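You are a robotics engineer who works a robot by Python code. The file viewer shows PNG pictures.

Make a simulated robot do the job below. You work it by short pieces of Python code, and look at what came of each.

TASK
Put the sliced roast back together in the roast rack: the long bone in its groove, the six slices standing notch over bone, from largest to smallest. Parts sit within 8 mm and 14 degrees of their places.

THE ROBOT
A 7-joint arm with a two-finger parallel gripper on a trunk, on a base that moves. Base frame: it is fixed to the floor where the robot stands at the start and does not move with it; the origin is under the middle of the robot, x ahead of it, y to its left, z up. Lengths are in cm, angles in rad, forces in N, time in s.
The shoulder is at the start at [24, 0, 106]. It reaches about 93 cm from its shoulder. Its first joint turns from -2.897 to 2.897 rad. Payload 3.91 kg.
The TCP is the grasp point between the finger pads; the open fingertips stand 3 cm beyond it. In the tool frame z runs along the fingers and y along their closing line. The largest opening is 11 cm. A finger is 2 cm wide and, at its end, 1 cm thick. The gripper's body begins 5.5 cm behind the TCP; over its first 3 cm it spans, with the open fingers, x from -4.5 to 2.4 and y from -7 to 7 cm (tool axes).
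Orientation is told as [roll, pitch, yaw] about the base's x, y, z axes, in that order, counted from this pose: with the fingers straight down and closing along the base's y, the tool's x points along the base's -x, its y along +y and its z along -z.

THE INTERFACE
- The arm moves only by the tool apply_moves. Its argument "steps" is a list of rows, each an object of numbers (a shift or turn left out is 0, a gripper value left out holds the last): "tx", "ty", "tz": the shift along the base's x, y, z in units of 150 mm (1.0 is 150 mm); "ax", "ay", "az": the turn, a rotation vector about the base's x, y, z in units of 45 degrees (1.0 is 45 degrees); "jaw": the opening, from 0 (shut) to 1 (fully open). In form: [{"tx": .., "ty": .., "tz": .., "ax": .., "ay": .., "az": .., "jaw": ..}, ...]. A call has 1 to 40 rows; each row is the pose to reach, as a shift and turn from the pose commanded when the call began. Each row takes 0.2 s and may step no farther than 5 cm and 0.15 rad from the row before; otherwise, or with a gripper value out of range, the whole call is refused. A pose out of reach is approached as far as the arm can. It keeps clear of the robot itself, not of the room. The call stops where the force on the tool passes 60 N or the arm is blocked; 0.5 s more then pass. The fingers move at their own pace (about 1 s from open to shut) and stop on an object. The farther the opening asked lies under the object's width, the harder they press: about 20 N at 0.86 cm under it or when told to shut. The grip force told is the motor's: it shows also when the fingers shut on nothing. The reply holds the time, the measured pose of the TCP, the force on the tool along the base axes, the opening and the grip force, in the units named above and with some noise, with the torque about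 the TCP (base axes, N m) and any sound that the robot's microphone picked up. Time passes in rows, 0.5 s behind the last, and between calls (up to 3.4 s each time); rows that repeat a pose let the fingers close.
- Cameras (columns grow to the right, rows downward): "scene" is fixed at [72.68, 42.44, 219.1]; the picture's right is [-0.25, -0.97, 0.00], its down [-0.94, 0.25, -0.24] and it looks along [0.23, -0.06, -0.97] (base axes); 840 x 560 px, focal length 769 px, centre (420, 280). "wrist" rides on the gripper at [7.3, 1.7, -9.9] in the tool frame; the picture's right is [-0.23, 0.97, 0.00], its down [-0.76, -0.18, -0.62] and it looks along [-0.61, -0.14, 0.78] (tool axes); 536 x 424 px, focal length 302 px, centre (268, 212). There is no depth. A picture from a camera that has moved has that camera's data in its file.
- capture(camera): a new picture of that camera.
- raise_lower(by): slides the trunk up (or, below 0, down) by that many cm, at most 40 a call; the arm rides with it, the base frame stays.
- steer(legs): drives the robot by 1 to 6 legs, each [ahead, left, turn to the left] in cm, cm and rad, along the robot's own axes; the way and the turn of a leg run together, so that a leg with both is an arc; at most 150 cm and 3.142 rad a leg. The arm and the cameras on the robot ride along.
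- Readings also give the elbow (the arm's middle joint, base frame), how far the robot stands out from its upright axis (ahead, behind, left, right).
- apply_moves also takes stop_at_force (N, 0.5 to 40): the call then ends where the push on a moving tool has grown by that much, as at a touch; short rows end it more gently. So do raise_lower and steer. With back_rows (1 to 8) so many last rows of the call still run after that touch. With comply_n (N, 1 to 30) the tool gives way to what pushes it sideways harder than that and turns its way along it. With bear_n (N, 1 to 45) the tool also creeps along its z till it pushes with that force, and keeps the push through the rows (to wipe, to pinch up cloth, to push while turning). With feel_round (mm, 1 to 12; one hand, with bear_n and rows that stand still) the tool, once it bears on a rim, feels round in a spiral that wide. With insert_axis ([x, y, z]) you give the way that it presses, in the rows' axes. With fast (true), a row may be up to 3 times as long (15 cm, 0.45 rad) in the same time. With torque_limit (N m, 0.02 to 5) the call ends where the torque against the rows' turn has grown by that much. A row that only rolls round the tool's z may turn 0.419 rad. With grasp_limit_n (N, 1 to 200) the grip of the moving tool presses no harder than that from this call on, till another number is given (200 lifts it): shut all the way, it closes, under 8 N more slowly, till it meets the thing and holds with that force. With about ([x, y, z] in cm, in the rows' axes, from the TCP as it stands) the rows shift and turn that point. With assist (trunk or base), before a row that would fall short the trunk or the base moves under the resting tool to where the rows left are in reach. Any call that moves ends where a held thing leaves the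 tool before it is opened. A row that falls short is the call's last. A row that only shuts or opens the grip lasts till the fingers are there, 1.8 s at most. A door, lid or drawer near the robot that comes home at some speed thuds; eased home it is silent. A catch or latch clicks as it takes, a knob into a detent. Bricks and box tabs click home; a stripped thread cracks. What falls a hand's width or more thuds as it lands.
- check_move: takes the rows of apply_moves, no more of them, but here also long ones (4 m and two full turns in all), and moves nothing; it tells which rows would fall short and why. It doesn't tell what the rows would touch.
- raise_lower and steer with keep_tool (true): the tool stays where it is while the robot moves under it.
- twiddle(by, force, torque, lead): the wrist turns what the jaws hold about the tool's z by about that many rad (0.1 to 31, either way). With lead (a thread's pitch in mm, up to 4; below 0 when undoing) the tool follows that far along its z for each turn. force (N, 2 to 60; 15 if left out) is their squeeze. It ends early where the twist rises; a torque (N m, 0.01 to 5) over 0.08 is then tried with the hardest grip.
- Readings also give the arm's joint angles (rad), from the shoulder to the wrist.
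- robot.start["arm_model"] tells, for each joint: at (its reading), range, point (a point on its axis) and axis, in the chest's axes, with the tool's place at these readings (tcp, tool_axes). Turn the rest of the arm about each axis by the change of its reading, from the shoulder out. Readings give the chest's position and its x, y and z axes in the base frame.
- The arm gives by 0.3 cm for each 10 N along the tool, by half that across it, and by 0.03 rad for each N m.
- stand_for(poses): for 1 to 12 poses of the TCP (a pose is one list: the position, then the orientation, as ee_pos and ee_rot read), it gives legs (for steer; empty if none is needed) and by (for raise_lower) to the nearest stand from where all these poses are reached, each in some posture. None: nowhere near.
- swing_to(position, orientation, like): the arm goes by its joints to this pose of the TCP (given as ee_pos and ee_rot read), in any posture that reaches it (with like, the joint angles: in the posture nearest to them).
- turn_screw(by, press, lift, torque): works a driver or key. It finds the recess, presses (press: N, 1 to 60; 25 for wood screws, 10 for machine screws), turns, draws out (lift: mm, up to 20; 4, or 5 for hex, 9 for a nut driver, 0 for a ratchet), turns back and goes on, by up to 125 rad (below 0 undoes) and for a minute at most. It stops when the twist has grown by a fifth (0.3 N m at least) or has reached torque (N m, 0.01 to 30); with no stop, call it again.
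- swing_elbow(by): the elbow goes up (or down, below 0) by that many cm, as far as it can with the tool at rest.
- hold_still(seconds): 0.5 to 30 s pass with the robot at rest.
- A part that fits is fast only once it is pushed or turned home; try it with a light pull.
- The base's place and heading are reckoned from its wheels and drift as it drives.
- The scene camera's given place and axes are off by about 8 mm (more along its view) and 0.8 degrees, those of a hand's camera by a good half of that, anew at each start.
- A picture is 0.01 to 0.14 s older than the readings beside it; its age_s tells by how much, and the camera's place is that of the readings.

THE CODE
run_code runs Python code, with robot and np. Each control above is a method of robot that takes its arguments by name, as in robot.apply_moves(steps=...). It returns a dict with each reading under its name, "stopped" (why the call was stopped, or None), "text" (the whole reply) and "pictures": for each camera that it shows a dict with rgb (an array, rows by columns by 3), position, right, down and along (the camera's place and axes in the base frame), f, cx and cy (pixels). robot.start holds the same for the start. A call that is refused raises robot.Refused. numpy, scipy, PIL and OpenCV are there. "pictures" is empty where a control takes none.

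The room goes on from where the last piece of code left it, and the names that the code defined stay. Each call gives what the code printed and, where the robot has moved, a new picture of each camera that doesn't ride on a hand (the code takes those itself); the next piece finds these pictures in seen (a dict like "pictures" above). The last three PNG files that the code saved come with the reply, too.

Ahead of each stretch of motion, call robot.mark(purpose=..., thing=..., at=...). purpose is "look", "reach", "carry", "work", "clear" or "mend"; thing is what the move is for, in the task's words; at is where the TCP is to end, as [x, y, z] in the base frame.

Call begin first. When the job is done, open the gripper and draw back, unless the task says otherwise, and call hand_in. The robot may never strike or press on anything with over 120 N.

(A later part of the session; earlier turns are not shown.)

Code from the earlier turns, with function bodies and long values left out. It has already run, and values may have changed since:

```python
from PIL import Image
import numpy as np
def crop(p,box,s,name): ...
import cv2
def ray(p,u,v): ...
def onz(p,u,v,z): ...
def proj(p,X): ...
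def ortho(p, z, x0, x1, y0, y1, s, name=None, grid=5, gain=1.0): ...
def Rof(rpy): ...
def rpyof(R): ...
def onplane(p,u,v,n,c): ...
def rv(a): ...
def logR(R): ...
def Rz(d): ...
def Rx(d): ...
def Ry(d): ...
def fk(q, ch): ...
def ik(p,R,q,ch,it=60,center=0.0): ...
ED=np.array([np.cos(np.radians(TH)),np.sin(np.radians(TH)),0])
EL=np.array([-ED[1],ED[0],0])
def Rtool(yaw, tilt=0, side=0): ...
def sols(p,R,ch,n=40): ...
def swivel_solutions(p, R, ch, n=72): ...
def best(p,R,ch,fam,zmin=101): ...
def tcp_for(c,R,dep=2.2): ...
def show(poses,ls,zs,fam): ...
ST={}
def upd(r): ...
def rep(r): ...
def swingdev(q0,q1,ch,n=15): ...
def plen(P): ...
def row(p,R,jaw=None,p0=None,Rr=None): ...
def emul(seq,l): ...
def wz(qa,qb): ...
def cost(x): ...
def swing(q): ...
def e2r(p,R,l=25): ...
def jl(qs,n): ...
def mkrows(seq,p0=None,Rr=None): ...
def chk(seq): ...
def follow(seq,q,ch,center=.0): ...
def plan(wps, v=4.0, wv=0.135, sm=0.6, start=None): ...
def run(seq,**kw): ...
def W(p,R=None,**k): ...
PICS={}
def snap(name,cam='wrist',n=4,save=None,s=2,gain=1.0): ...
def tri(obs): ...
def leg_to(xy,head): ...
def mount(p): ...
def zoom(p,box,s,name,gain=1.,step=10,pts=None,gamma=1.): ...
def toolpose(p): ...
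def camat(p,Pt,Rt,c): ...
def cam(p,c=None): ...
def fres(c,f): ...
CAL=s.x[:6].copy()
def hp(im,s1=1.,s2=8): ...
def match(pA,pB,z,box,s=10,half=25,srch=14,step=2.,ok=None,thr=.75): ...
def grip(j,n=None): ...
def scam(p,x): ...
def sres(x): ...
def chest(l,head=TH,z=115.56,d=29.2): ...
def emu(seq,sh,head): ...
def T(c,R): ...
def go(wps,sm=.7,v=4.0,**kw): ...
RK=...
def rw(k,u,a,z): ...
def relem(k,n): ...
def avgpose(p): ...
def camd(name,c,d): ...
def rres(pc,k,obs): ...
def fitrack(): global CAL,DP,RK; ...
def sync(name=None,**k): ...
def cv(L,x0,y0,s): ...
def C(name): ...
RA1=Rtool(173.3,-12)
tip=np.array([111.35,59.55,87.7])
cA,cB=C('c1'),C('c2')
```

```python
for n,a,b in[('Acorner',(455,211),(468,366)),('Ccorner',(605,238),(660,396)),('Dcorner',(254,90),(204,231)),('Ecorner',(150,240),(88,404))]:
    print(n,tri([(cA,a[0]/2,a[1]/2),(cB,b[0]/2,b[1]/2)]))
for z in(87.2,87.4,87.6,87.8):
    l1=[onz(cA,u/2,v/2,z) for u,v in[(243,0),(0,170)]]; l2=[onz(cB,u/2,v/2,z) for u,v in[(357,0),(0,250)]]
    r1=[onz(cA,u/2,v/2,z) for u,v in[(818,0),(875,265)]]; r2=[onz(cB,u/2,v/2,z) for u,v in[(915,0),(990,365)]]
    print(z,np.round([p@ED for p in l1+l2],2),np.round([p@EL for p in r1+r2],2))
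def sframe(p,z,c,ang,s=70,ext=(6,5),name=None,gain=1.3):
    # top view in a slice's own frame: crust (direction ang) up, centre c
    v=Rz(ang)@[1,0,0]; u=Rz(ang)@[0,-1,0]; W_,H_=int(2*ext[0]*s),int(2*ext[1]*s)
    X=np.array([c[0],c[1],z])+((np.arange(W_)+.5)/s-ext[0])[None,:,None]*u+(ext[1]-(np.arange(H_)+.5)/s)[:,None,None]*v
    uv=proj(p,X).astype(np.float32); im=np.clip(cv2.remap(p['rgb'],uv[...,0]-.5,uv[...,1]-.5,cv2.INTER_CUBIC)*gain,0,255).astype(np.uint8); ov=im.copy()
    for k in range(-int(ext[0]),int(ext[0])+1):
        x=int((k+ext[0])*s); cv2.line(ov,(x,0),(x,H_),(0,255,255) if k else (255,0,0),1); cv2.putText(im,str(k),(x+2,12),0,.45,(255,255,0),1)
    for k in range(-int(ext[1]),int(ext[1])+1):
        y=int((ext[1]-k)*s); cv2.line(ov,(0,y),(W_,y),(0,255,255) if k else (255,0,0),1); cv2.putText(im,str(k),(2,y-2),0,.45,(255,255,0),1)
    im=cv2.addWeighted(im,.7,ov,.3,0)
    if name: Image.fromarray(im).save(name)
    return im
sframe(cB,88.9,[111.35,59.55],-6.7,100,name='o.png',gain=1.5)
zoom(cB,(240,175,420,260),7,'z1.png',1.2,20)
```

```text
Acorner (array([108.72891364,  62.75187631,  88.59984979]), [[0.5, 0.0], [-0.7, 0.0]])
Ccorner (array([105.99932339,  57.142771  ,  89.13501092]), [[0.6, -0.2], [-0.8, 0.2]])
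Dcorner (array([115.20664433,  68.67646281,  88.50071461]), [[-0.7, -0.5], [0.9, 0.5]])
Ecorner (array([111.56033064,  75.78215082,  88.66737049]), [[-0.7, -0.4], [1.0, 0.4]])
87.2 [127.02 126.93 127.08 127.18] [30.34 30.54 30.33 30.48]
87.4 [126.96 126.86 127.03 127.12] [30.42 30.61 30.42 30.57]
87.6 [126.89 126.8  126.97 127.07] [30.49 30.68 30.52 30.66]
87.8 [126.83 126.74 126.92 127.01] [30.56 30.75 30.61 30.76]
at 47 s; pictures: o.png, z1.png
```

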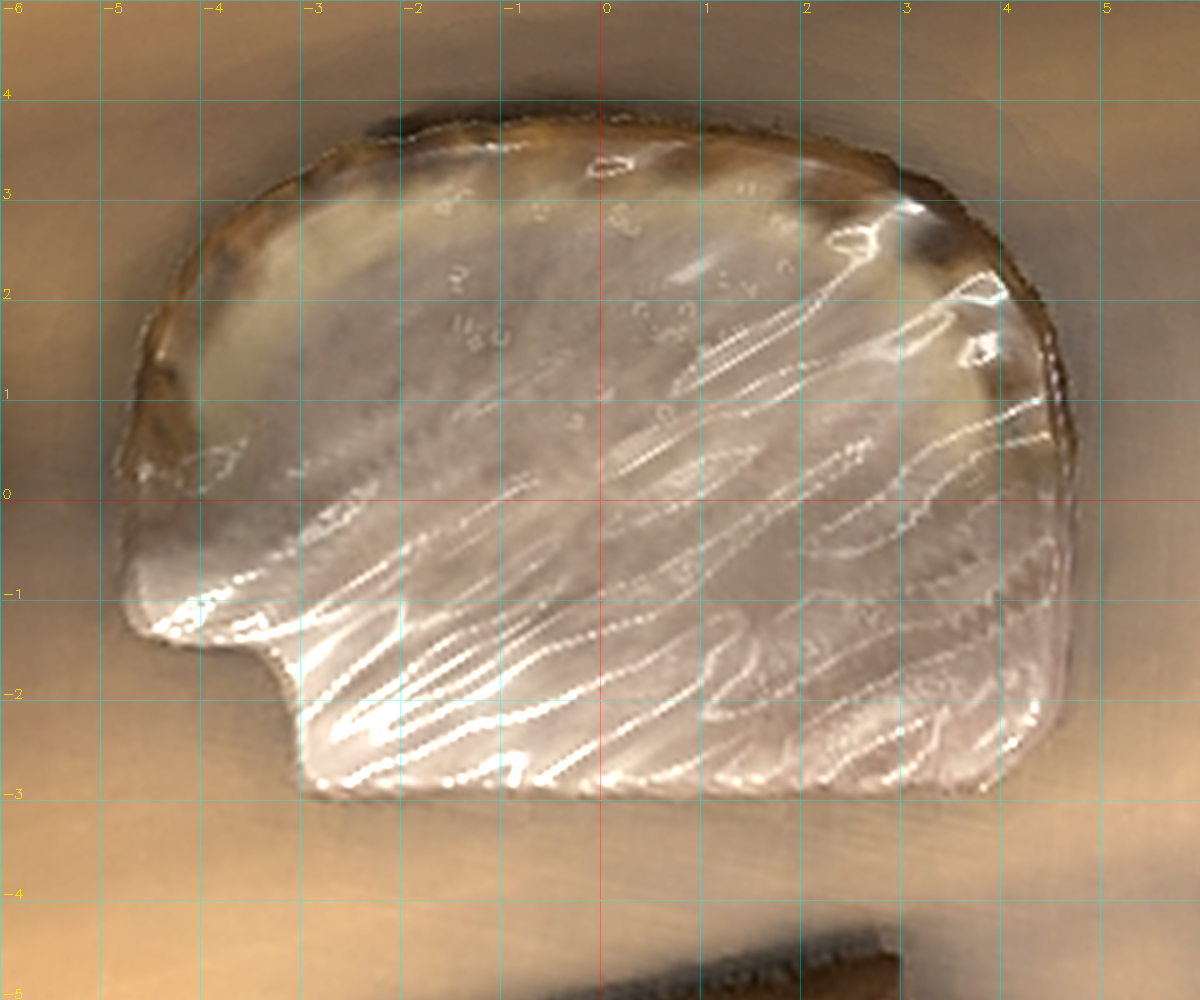

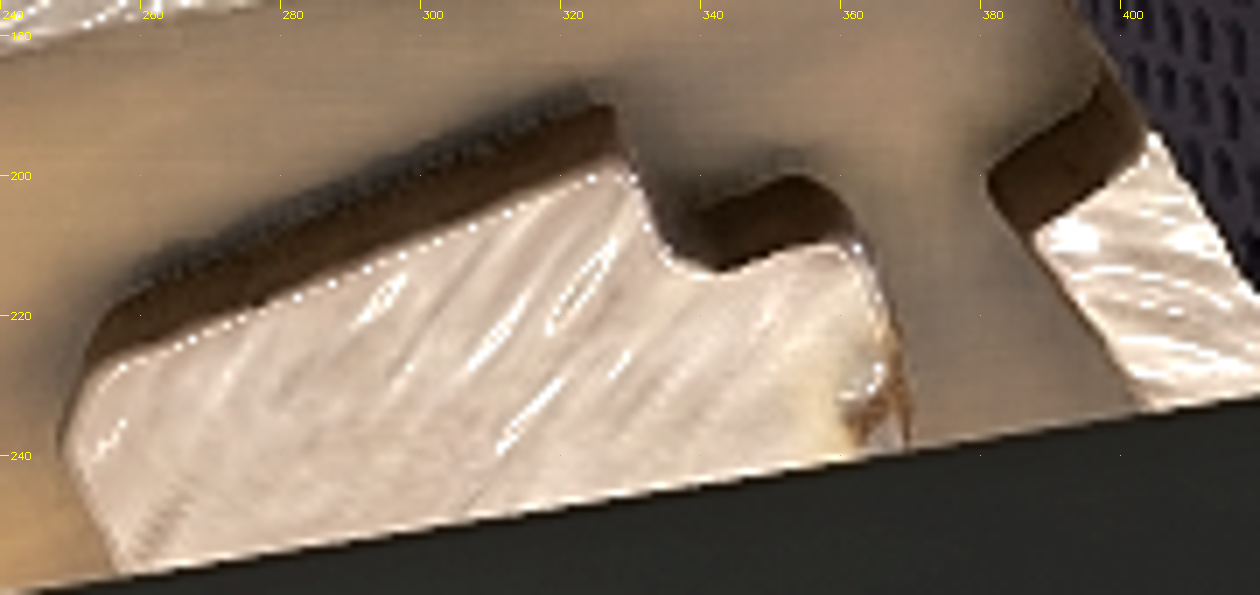

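```python
def vert(p,top,bot,ztop):
    X=onz(p,*top,ztop); d=ray(p,*bot); t=((X-p['position'])[:2]@d[:2])/(d[:2]@d[:2]); return ztop-(p['position']+d*t)[2]
print(vert(cB,(388,208),(381,201),88.9),vert(cB,(329,198),(327.5,190.5),88.9),vert(cA,(75,120),(84,117),88.9))
ZB=87.4; ZS=88.9
tip=np.array([111.3,59.55,ZB+.21+.25]); g=tip-RA1[:,2]*3
r=go([W(g-RA1[:,2]*1.8,RA1,jaw=10.5,v=1.5),W(g,RA1,v=.7)],sm=.5)
sync('c3'); print(ST['p'],g)
if not r['stopped'] and abs(r['wrist_force'][2])<3:
    r=grip(0,10); sync('c4',save='w.png',gain=1.2)
```

```text
1.2431084450686285 1.2125944253394891 1.3265795146857897
6 rows
stop: None | p [110.8, 59.52, 90.79] rot [-0.001, 0.203, 3.023] | F [-1.2, -0.3, -0.3] M [-0.02, 0.0, 0.0] | open 10.49 grip 0.0 
 q [-0.218, 1.569, -1.695, 1.082, -1.7, 1.37, 1.141] elbow [83.99, 31.65, 114.47] base [24.99, 38.55, -0.304] chest [38.41, 34.55, 115.16]
[110.70007811  59.59539158  90.75299132] [110.68052463  59.62277163  90.7944428 ]
stop: None | p [110.8, 59.52, 90.78] rot [-0.001, 0.203, 3.023] | F [0.3, 0.2, -0.6] M [-0.01, -0.04, 0.0] | open 9.71 grip 9.7 
 q [-0.218, 1.569, -1.695, 1.082, -1.702, 1.37, 1.141] elbow [83.99, 31.65, 114.47] base [24.99, 38.55, -0.304] chest [38.4, 34.55, 115.16]
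at 50 s; pictures: scene, w.png
```

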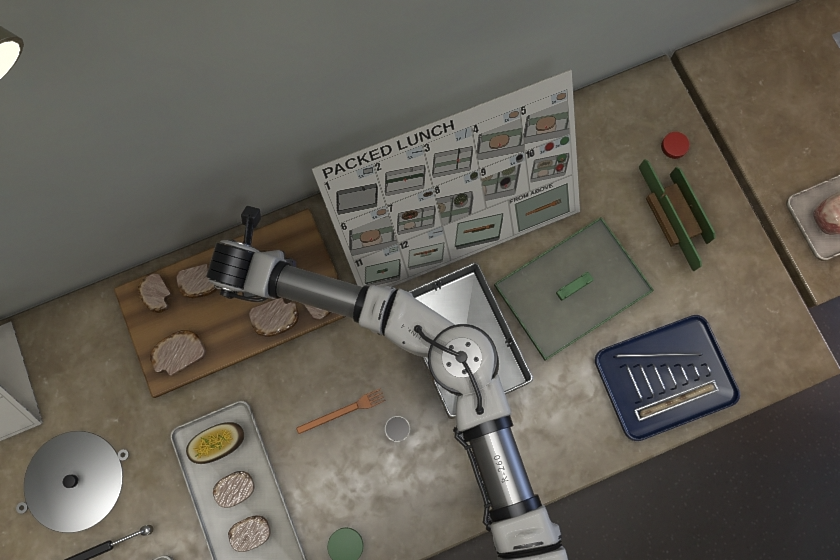

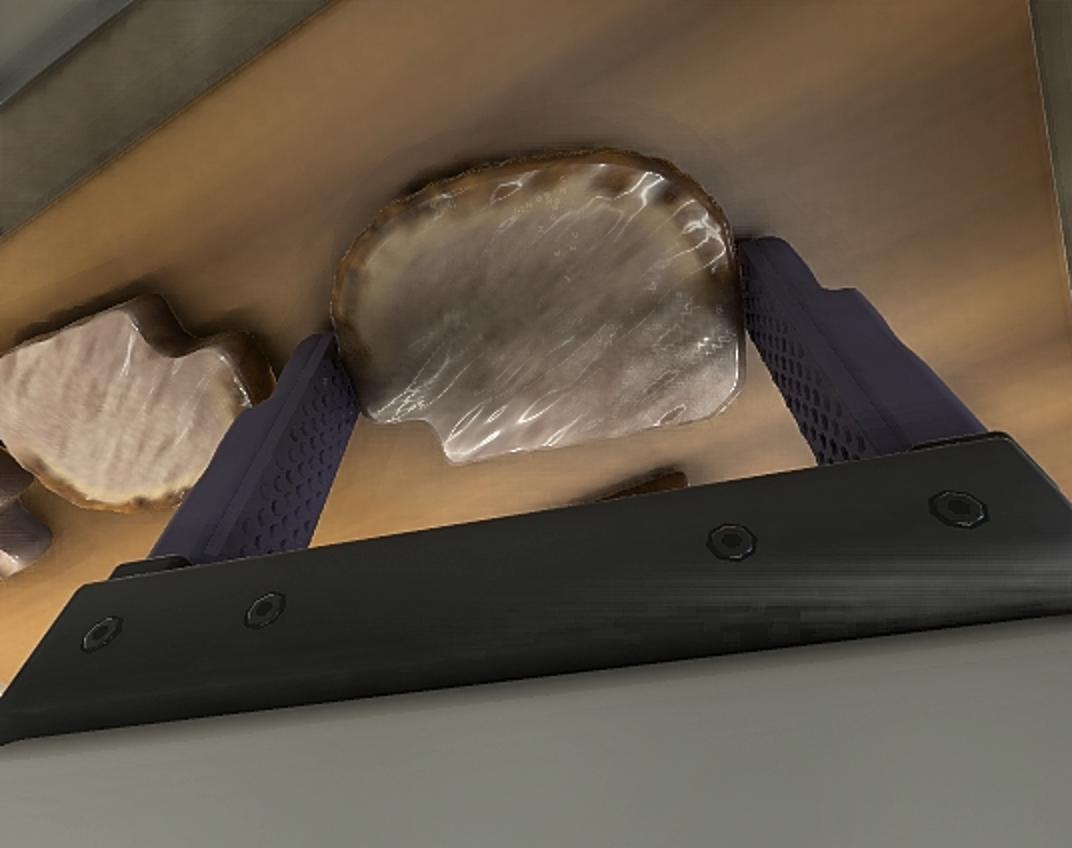

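```python
def turn_and_set(c0,c1,dyaw,lift=2.6,dz=.03,**kw):
    p0,Rs=ST['p'].copy(),ST['R'].copy(); c0=np.r_[c0,0];c1=np.r_[c1,0]; off=p0-c0
    wp=[W(p0+[0,0,lift*.8],v=1.6)]; n=max(2,int(abs(dyaw)/25))
    for k in range(1,n+1):
        s=k/n; M=Rz(dyaw*s); wp.append(W(c0+(c1-c0)*s+M@off+[0,0,lift*(1 if k<n else .8)],M@Rs))
    e=c1+M@off; wp+=[W(e+[0,0,.6],v=1.3),W(e+[0,0,dz],v=.5)]
    return go(wp,sm=.55,**kw),e
robot.mark(purpose='carry',thing='the largest slice',at=[112.7,57.7,90.8])
r,e=turn_and_set([111.35,59.55],[112.3,58.2],136.7)
sync('c5',save='w.png',gain=1.2); print(ST['p'],e)
```

```text
23 rows
stop: None | p [112.73, 57.68, 90.77] rot [0.0, 0.207, -0.875] | F [-0.3, 0.8, -0.9] M [0.0, 0.04, 0.01] | open 9.71 grip 9.2 
 q [-0.372, 1.501, -1.539, 0.52, -1.429, 1.548, -1.684] elbow [83.52, 37.56, 112.85] base [24.99, 38.55, -0.304] chest [38.41, 34.54, 115.16]
[112.6786367   57.77369506  90.79825188] [112.73892858  57.7189032   90.74748427]
at 55 s; pictures: scene, w.png
```

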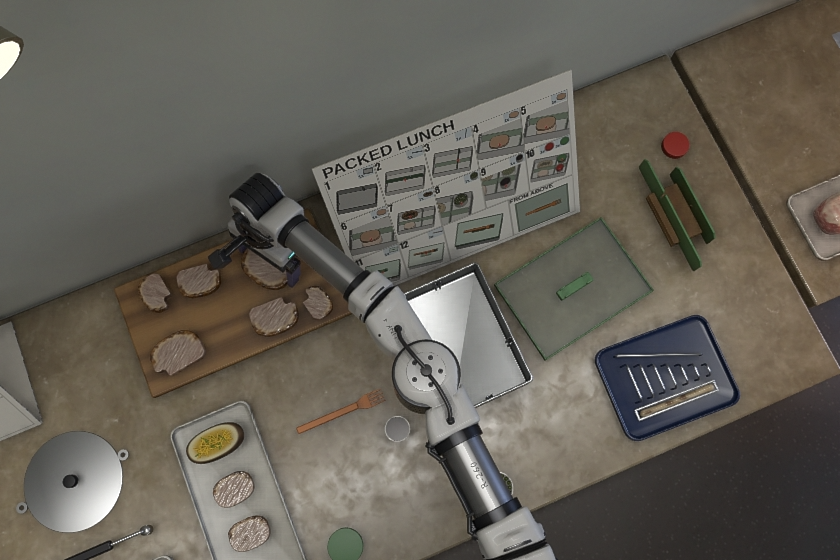

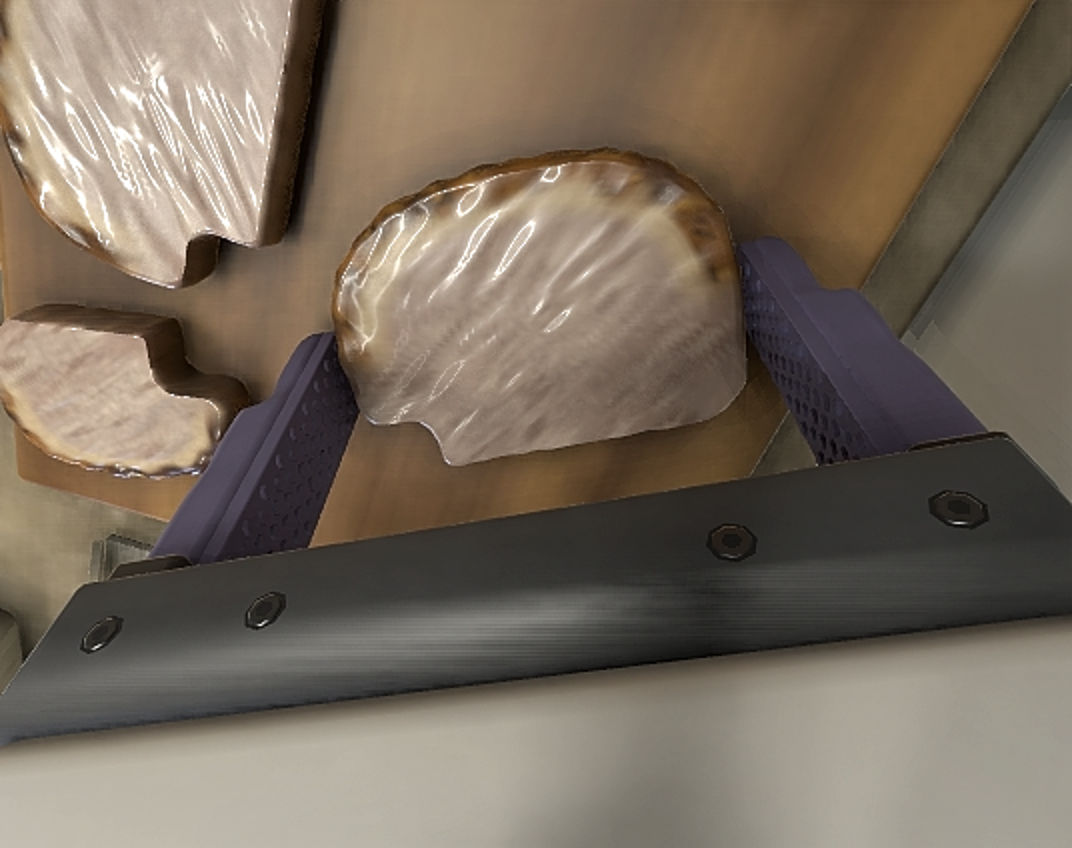

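```python
def slant_pose(c,ang,v0,clear,tilt=45):
    # c: slice centre (xy), ang: crust direction, v0: place of the finger's lowest corner along the crust direction
    R=Rtool(ang+180,tilt); apex=np.r_[c,ZB+clear]+Rz(ang)@[v0,0,0]
    return apex-R[:,0]*(1. if tilt>=0 else -1.)-R[:,2]*3,R
def tip_pose(c,ang,v,clear,tilt):
    R=Rtool(ang+180,tilt); t=np.r_[c,ZB+clear+abs(np.sin(np.radians(tilt)))]+Rz(ang)@[v,0,0]
    return t-R[:,2]*3,R
cS,aS=np.array([112.28,58.25]),130.
sframe(C('c5'),88.65,cS,aS,80,name='o.png',gain=1.2)
robot.mark(purpose='reach',thing='the largest slice',at=slant_pose(cS,aS,-.15,.1)[0].round(1).tolist())
r=grip(10.6)
wp=[W(*tip_pose(cS,aS,-.86*(t+12)/57,.45,t)) for t in(0,15,30,45)]
r=go(wp,sm=.6)
sync('c6',save='w.png',gain=1.2)
```

```text
stop: None | p [112.71, 57.69, 90.77] rot [-0.001, 0.204, -0.875] | F [0.0, 0.5, 0.3] M [0.0, -0.01, 0.02] | open 10.64 grip 0.1 
 q [-0.374, 1.501, -1.539, 0.518, -1.429, 1.55, -1.684] elbow [83.52, 37.56, 112.85] base [24.99, 38.55, -0.304] chest [38.4, 34.55, 115.16]
10 rows
stop: None | p [111.41, 59.41, 90.61] rot [0.002, -0.779, -0.873] | F [-0.1, -0.1, 0.3] M [-0.03, -0.02, -0.02] | open 10.64 grip 0.1 
 q [-0.497, 1.625, -2.014, 0.941, -1.969, 1.588, -1.086] elbow [82.82, 41.56, 115.3] base [24.99, 38.55, -0.304] chest [38.41, 34.55, 115.16]
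at 58 s; pictures: scene, o.png, w.png
```

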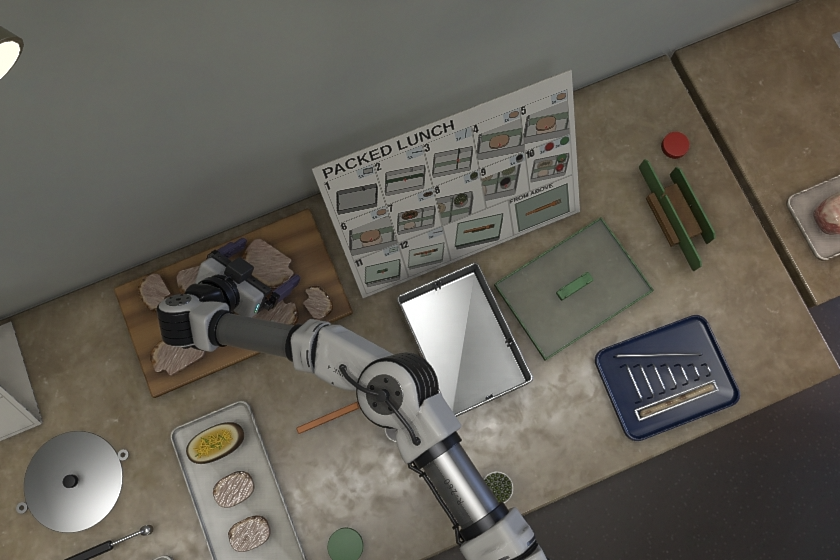

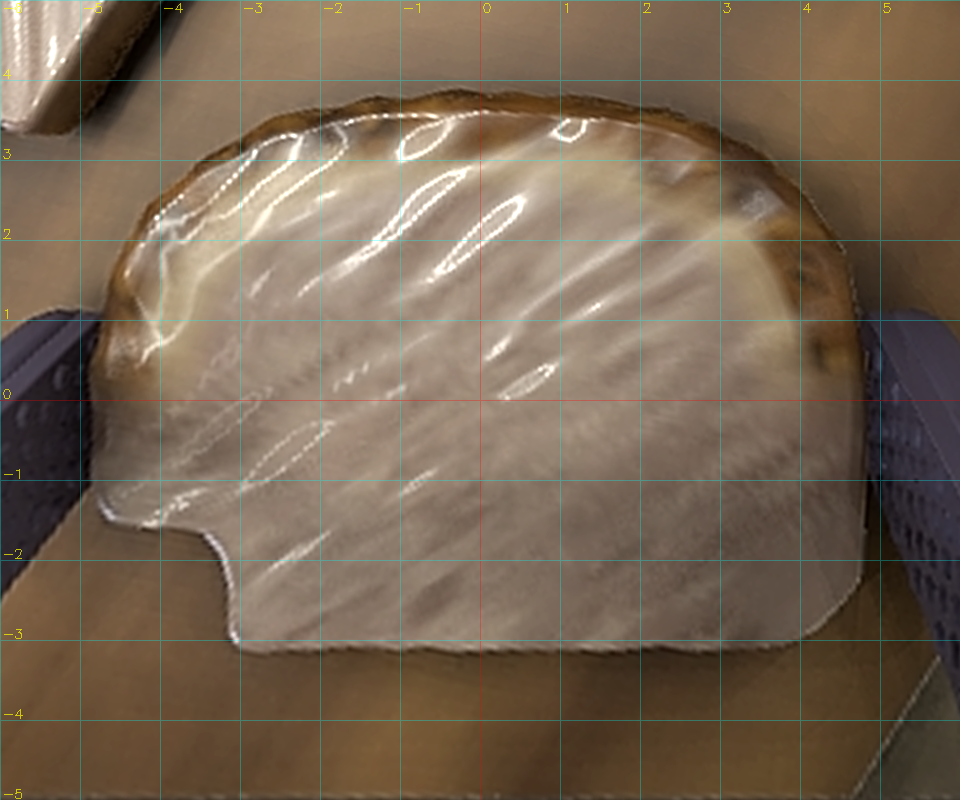

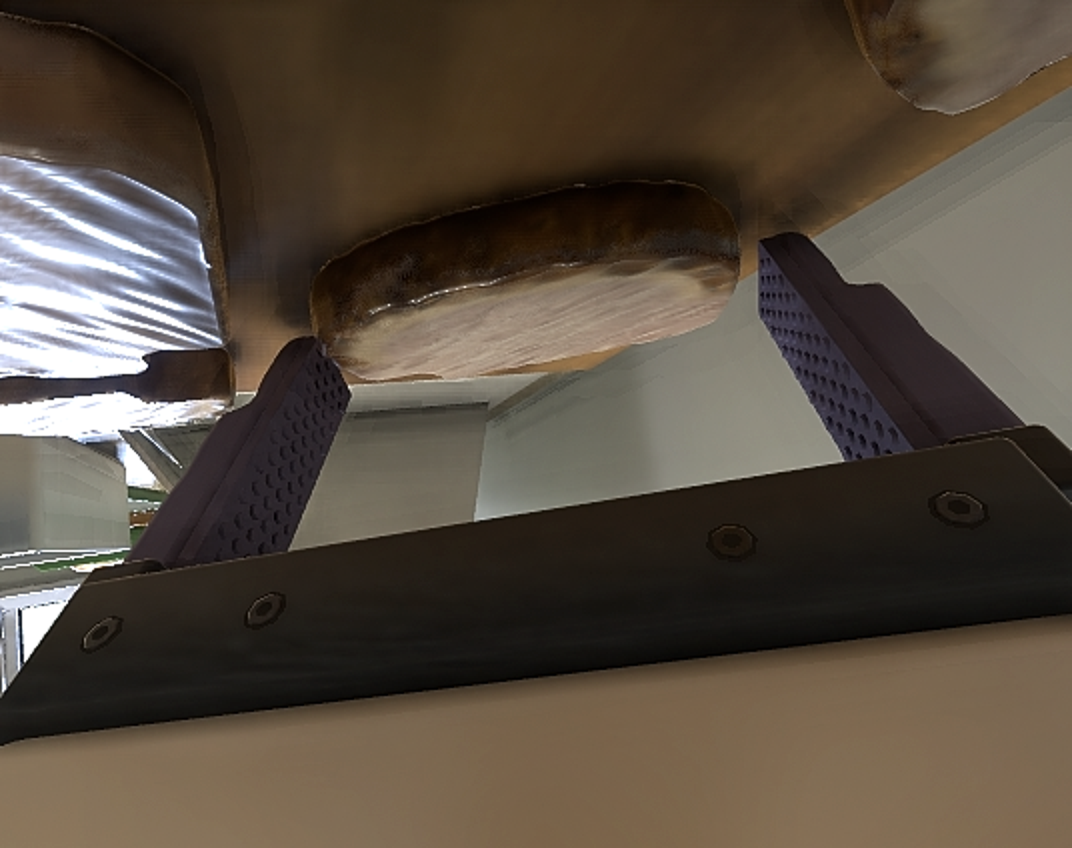

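```python
OA=np.array([(-3.05,-3.08),(4.0,-3.05),(4.5,-2.6),(4.8,-2.1),(4.8,0.5),(4.65,1.4),(4.2,2.3),(3.5,3.0),(2.5,3.5),(1.2,3.75),(0,3.85),(-1.2,3.78),(-2.4,3.55),(-3.4,3.0),(-4.2,2.25),(-4.65,1.3),(-4.85,0.3),(-4.85,-1.1),(-4.6,-1.55),(-3.5,-1.65),(-3.15,-2.2)])
def flat3(O,c,ang,z): return np.r_[c,z]+O[:,:1]*(Rz(ang)@[0,-1,0])+O[:,1:]*(Rz(ang)@[1,0,0])
def overlay(p,polys,box,s,name,gain=1.,gamma=.7,closed=True):
    a=zoom(p,box,s,None,gain,20,gamma=gamma); cols=[(255,0,0),(0,255,0),(0,200,255),(255,0,255),(255,255,0)]
    for i,P in enumerate(polys):
        col=cols[i%5]
        if isinstance(P,tuple): P,col=P
        uv=(proj(p,np.array(P))-box[:2])*s; cv2.polylines(a,[np.round(uv*16).astype(np.int32)],closed and len(P)>4,col,1,cv2.LINE_AA,4)
    if name: Image.fromarray(a).save(name)
    return a
overlay(C('c6'),[flat3(OA,cS,aS,z) for z in(87.4,88.9)],(130,70,410,220),5,'z1.png',1.3,.55)
print(ST['p'],tip_pose(cS,aS,-.86,.45,45)[0])
```

```text
[111.31938008  59.39238733  90.56763208] [111.46923891  59.21622744  90.67842712]
at 58 s; pictures: z1.png
```

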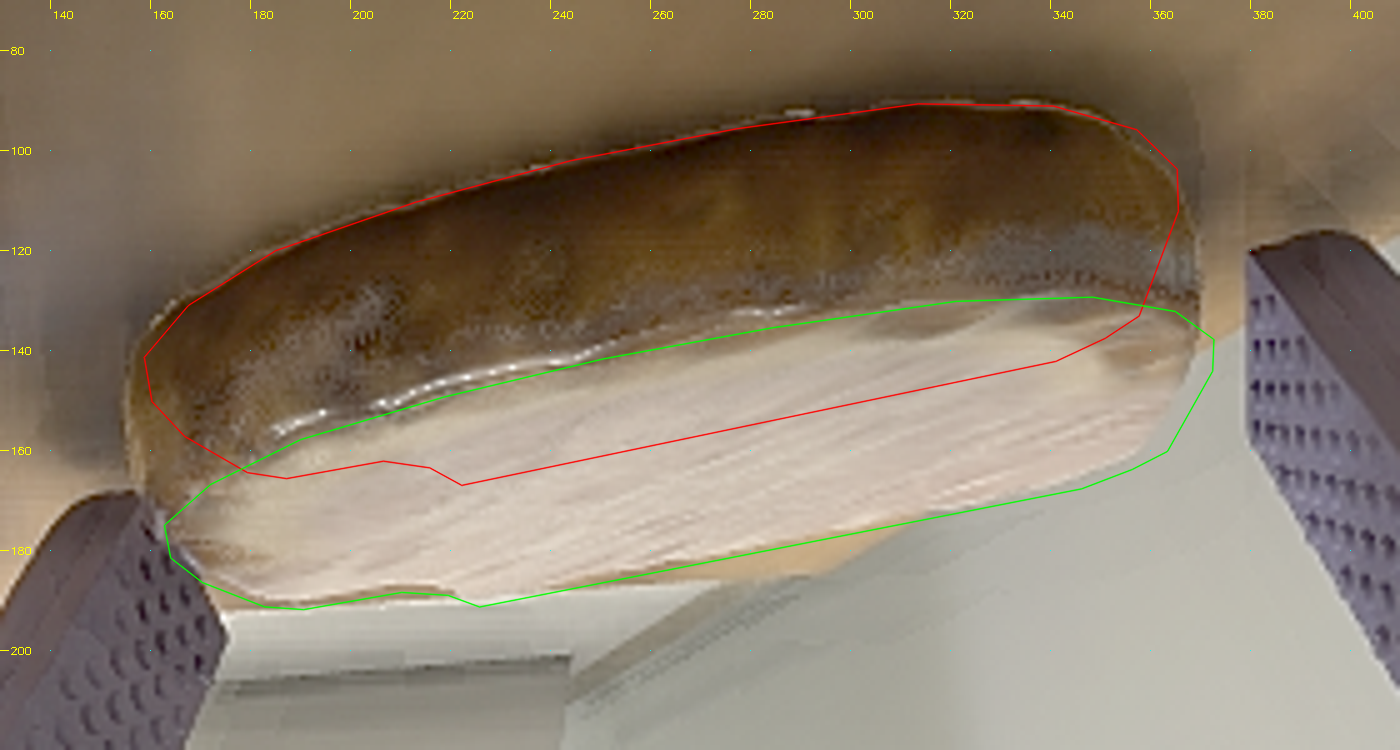

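```python
ZB=87.35; ZS=88.85; TK=1.5
g,Rs=slant_pose(cS+(Rz(aS)@[0,.08,0])[:2],aS,-.2,.10)
r=run([((ST['p']+g)/2,Rs,10.6),(g,Rs,10.6),(g,Rs,10.6)],stop_at_force=4)
sync(); print(ST['p'],g)
r=grip(0,12); sync('c7',save='w.png',gain=1.3); print(ST['p'],rpyof(ST['R']))
```

```text
stop: None | p [111.57, 58.88, 90.4] rot [0.002, -0.791, -0.868] | F [0.4, -0.3, -0.7] M [0.0, -0.01, -0.03] | open 10.64 grip 0.1 
 q [-0.497, 1.62, -2.023, 0.939, -1.977, 1.587, -1.082] elbow [82.47, 41.29, 115.35] base [24.99, 38.55, -0.304] chest [38.4, 34.54, 115.16]
[111.50719453  59.00195558  90.35374271] [111.43823501  59.12871854  90.27842712]
stop: None | p [111.56, 58.89, 90.38] rot [-0.001, -0.793, -0.871] | F [0.0, -0.2, 0.2] M [-0.04, -0.06, -0.03] | open 9.72 grip 11.8 
 q [-0.497, 1.62, -2.023, 0.939, -1.977, 1.587, -1.082] elbow [82.47, 41.29, 115.35] base [24.99, 38.55, -0.304] chest [38.4, 34.55, 115.16]
[111.49893639  59.0124388   90.33229172] [-0.00179634 -0.7930703  -0.87031616]
at 59 s; pictures: scene, w.png
```

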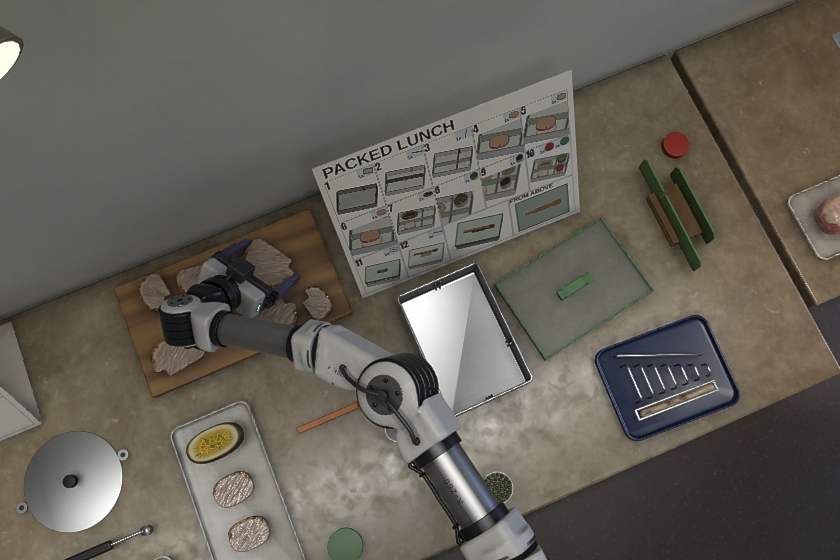

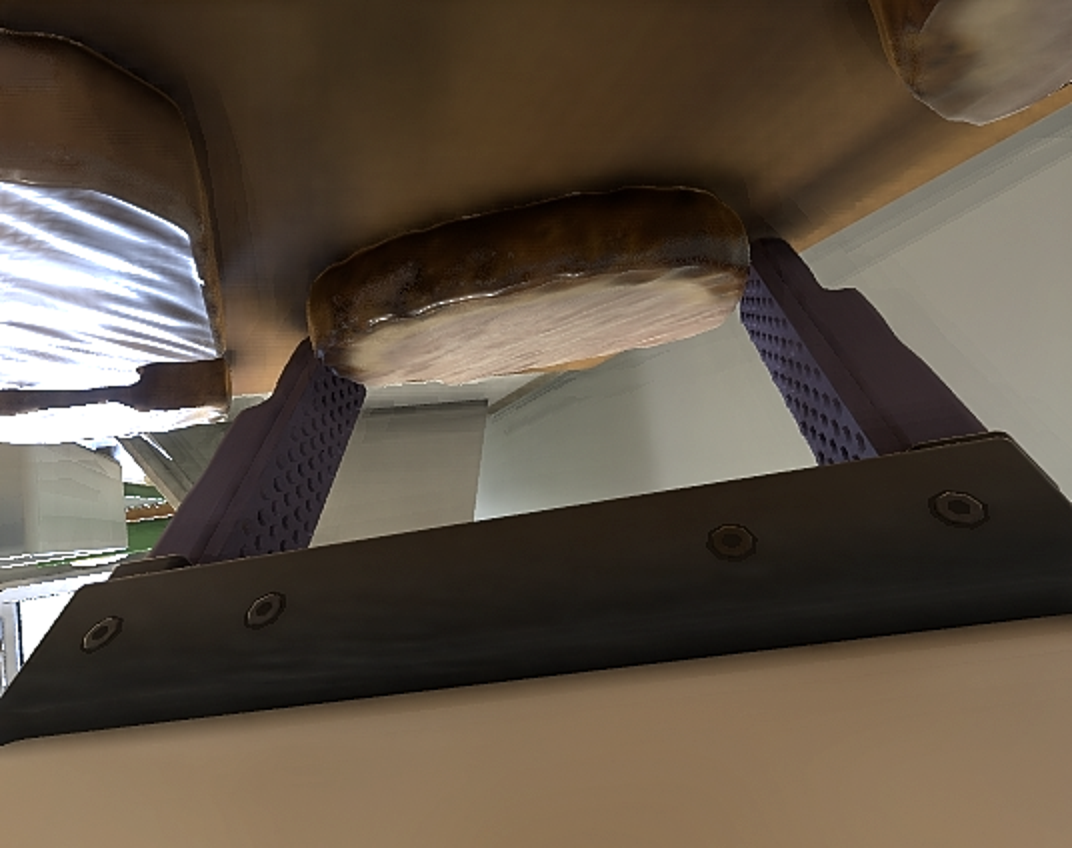

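```python
def inhand(c,ang):
    Rsl=Rz(ang)@np.array([[0,-1,0],[1,0,0],[0,0,1.]]).T
    return ST['R'].T@(np.r_[c,ZB+TK/2]-ST['p']),ST['R'].T@Rsl
IH=inhand(cS+(Rz(aS)@[0,.08,0])[:2],aS); print(IH)
def rackpolys(k):
    out=[]
    for i in range(7):
        n,f=relem(k,'N%d'%i)[0],relem(k,'F%d'%i)[0]; t=relem(k,'T%d'%i); out.append(([n,t[0],t[1],f],(255,0,0)))
    t=relem(k,'rt'); out.append(([relem(k,'r0')[0],t[0],t[1],relem(k,'r6')[0]],(255,0,0)))
    out+=[(relem(k,n),(0,255,0)) for n in('gi','go','ge','gs')]
    return out
overlay(C('b7'),rackpolys(RK),(120,0,310,240),5,'z1.png',1.2,.9)
```

```text
(array([0.82839977, 0.02989625, 2.34017964]), array([[-1.64782274e-03,  7.01659067e-01, -7.12510939e-01],
       [ 9.99998635e-01,  1.06854573e-03, -1.26042373e-03],
       [-1.23037218e-04, -7.12512043e-01, -7.01659870e-01]]))
at 59 s; pictures: z1.png
```

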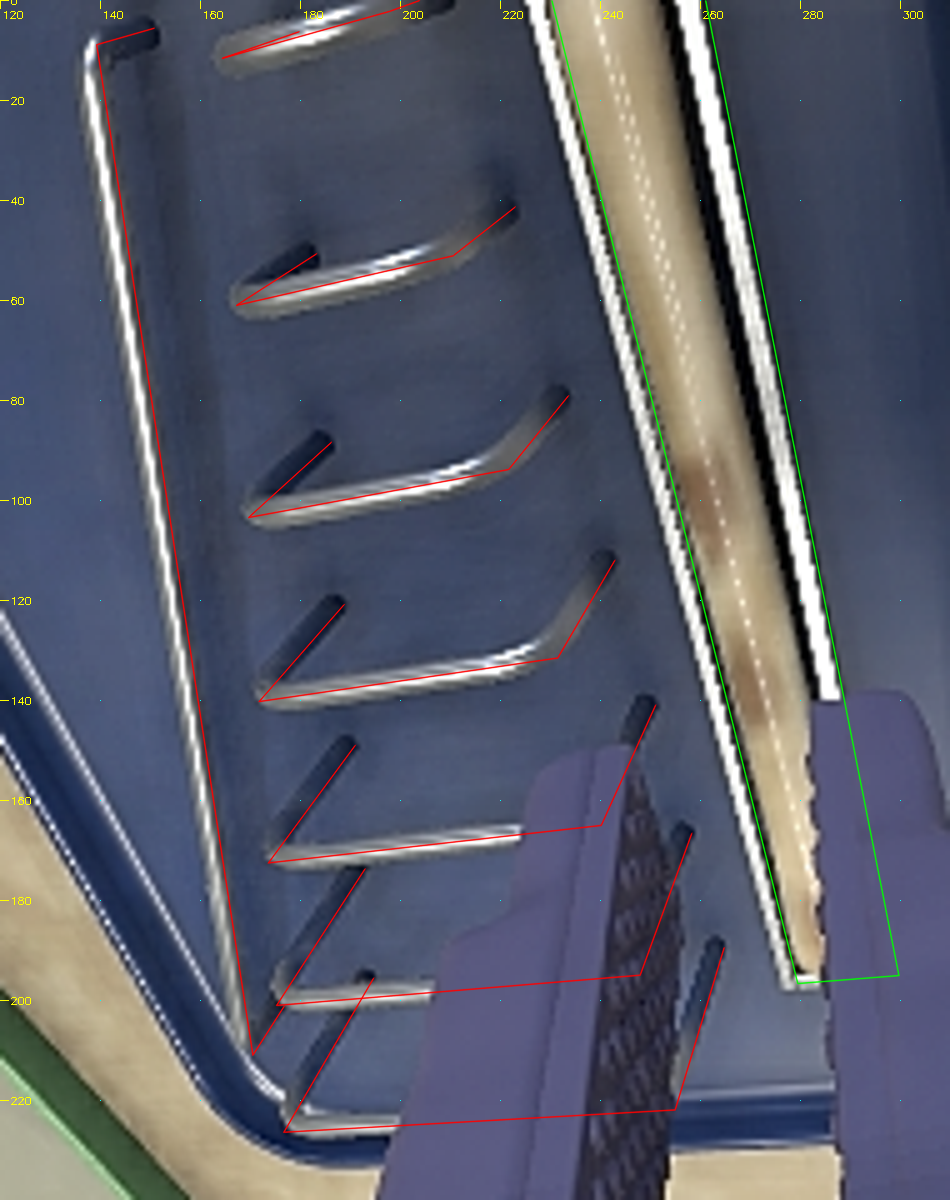

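```python
RK['x']+=.14
def place_pose(u,a,z,IH_=None,lean=0):
    t,Rh=IH if IH_ is None else IH_
    Rsl=Rz(RK['yaw'])@Rx(lean)@np.array([[1,0,0],[0,0,1],[0,-1,0.]]).T; R=Rsl@Rh.T
    return rw(RK,u,a,z)-R@t,R
def slot(i): return RK['a0']+(2.5-i)*RK['pitch']
def slerp(Ra,Rb,s): return rv(logR(Rb@Ra.T)*s)@Ra
def track(wps):
    sq=plan(wps); Q=follow(sq,ST['q'],ST['ch'],.02)
    for q in Q[1::4]: t,_,P,_=fk(q,ST['ch']); print(q.round(2),'el',P[3].round(0),'wr',P[5].round(0),'tcp',t.round(0))
uA,hA=4.33,3.07
pp,Rp=place_pose(uA,slot(0),hA+5.4); print(pp,rpyof(Rp))
p0,Rs=ST['p'].copy(),ST['R'].copy()
wp=[W(p0+[-.2,.1,3],v=1.5),W(p0+[-4,-1,8],slerp(Rs,Rp,.08)),W([92,42,103],slerp(Rs,Rp,.4)),W(pp+[2,6,5],slerp(Rs,Rp,.95)),W(pp+[0,0,1.5],Rp,v=3),W(pp,Rp,v=1.2)]
track(wp)
robot.mark(purpose='carry',thing='the largest slice',at=place_pose(uA,slot(0),hA+.3)[0].round(1).tolist())
r=go(wp,sm=.8); sync('d1',save='w.png',gain=1.2); print(ST['p'],pp)
```

```text
[75.25813035  0.29606902 96.03754637] [ 0.00149969  0.77772331 -1.48083672]
[-0.48  1.64 -2.    0.97 -1.98  1.61 -1.09] el [ 83.  41. 116.] wr [102.  70. 106.] tcp [111.  59.  92.]
[-0.14  1.81 -1.79  1.49 -1.78  1.68 -0.87] el [ 83.  29. 123.] wr [ 97.  62. 117.] tcp [104.  54.  99.]
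[ 0.4   1.81 -1.52  2.02 -1.56  1.59 -0.71] el [ 77.  12. 124.] wr [ 89.  46. 122.] tcp [ 93.  43. 103.]
[ 0.97  1.63 -1.39  2.21 -1.36  1.5  -0.95] el [ 62.  -2. 118.] wr [ 85.  25. 122.] tcp [ 87.  29. 102.]
[ 1.39  1.48 -1.4   2.07 -1.09  1.59 -1.36] el [ 47.  -5. 113.] wr [ 81.   5. 119.] tcp [ 81.  15. 101.]
[ 1.53  1.47 -1.52  1.73 -0.92  1.76 -1.69] el [ 42.  -4. 112.] wr [ 77. -12. 114.] tcp [76.  2. 99.]
26 rows
stop: None | p [75.41, 0.3, 96.13] rot [0.002, 0.777, -1.482] | F [0.0, -0.1, -0.7] M [-0.04, 0.02, -0.01] | open 9.71 grip 11.7 
 q [1.532, 1.421, -1.557, 1.649, -0.96, 1.782, -1.756] elbow [41.99, -3.76, 110.31] base [24.99, 38.55, -0.304] chest [38.38, 34.51, 115.67]
[75.40394581  0.38102816 96.07085723] [75.25813035  0.29606902 96.03754637]
at 65 s; pictures: scene, w.png
```

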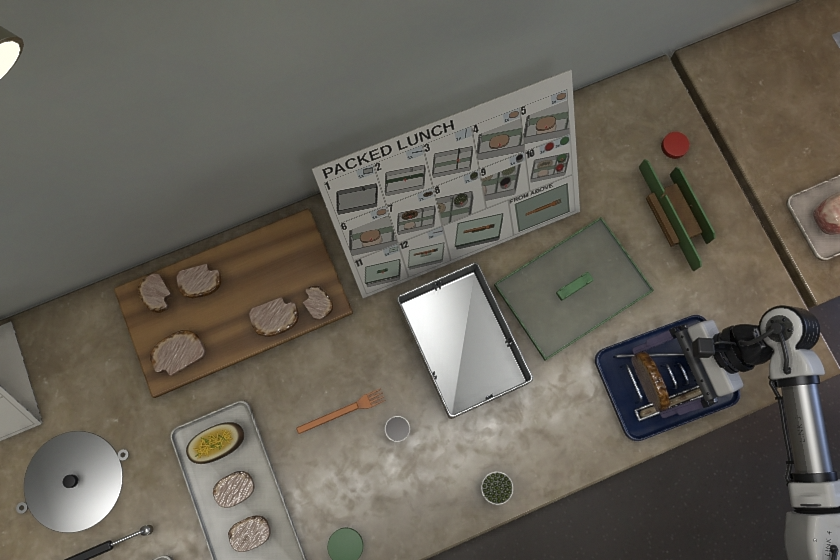

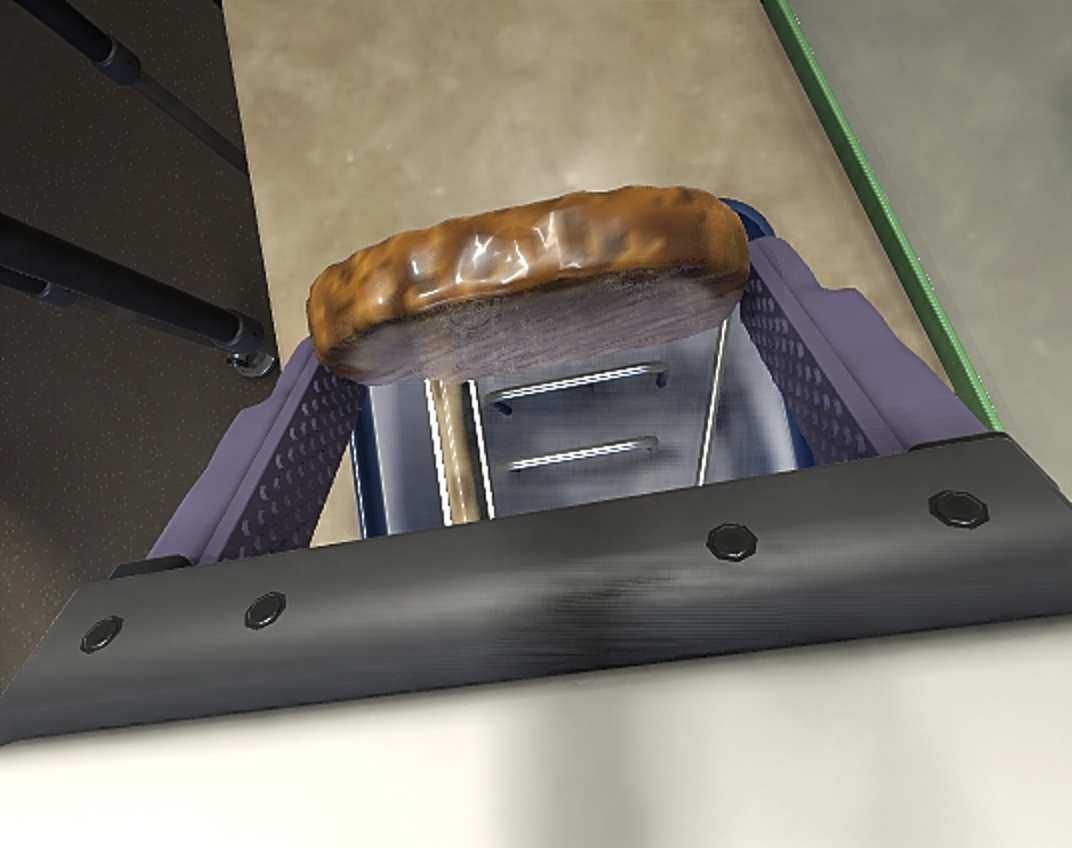

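```python
def held(O,name,n,IH_=None):
    t,Rh=IH if IH_ is None else IH_; P,R=avgpose(PICS[name]); return P+(R@(t[:,None]+Rh@np.c_[O,np.full(len(O),n)].T)).T
overlay(C('d1'),rackpolys(RK)+[(held(OA,'d1',n),(0,200,255)) for n in(-.75,.75)],(145,85,390,270),6,'z1.png',1.2,.9)
zoom(C('d1'),(205,150,375,270),8,'z2.png',1.2,10)
```

```text
at 65 s; pictures: z1.png, z2.png
```

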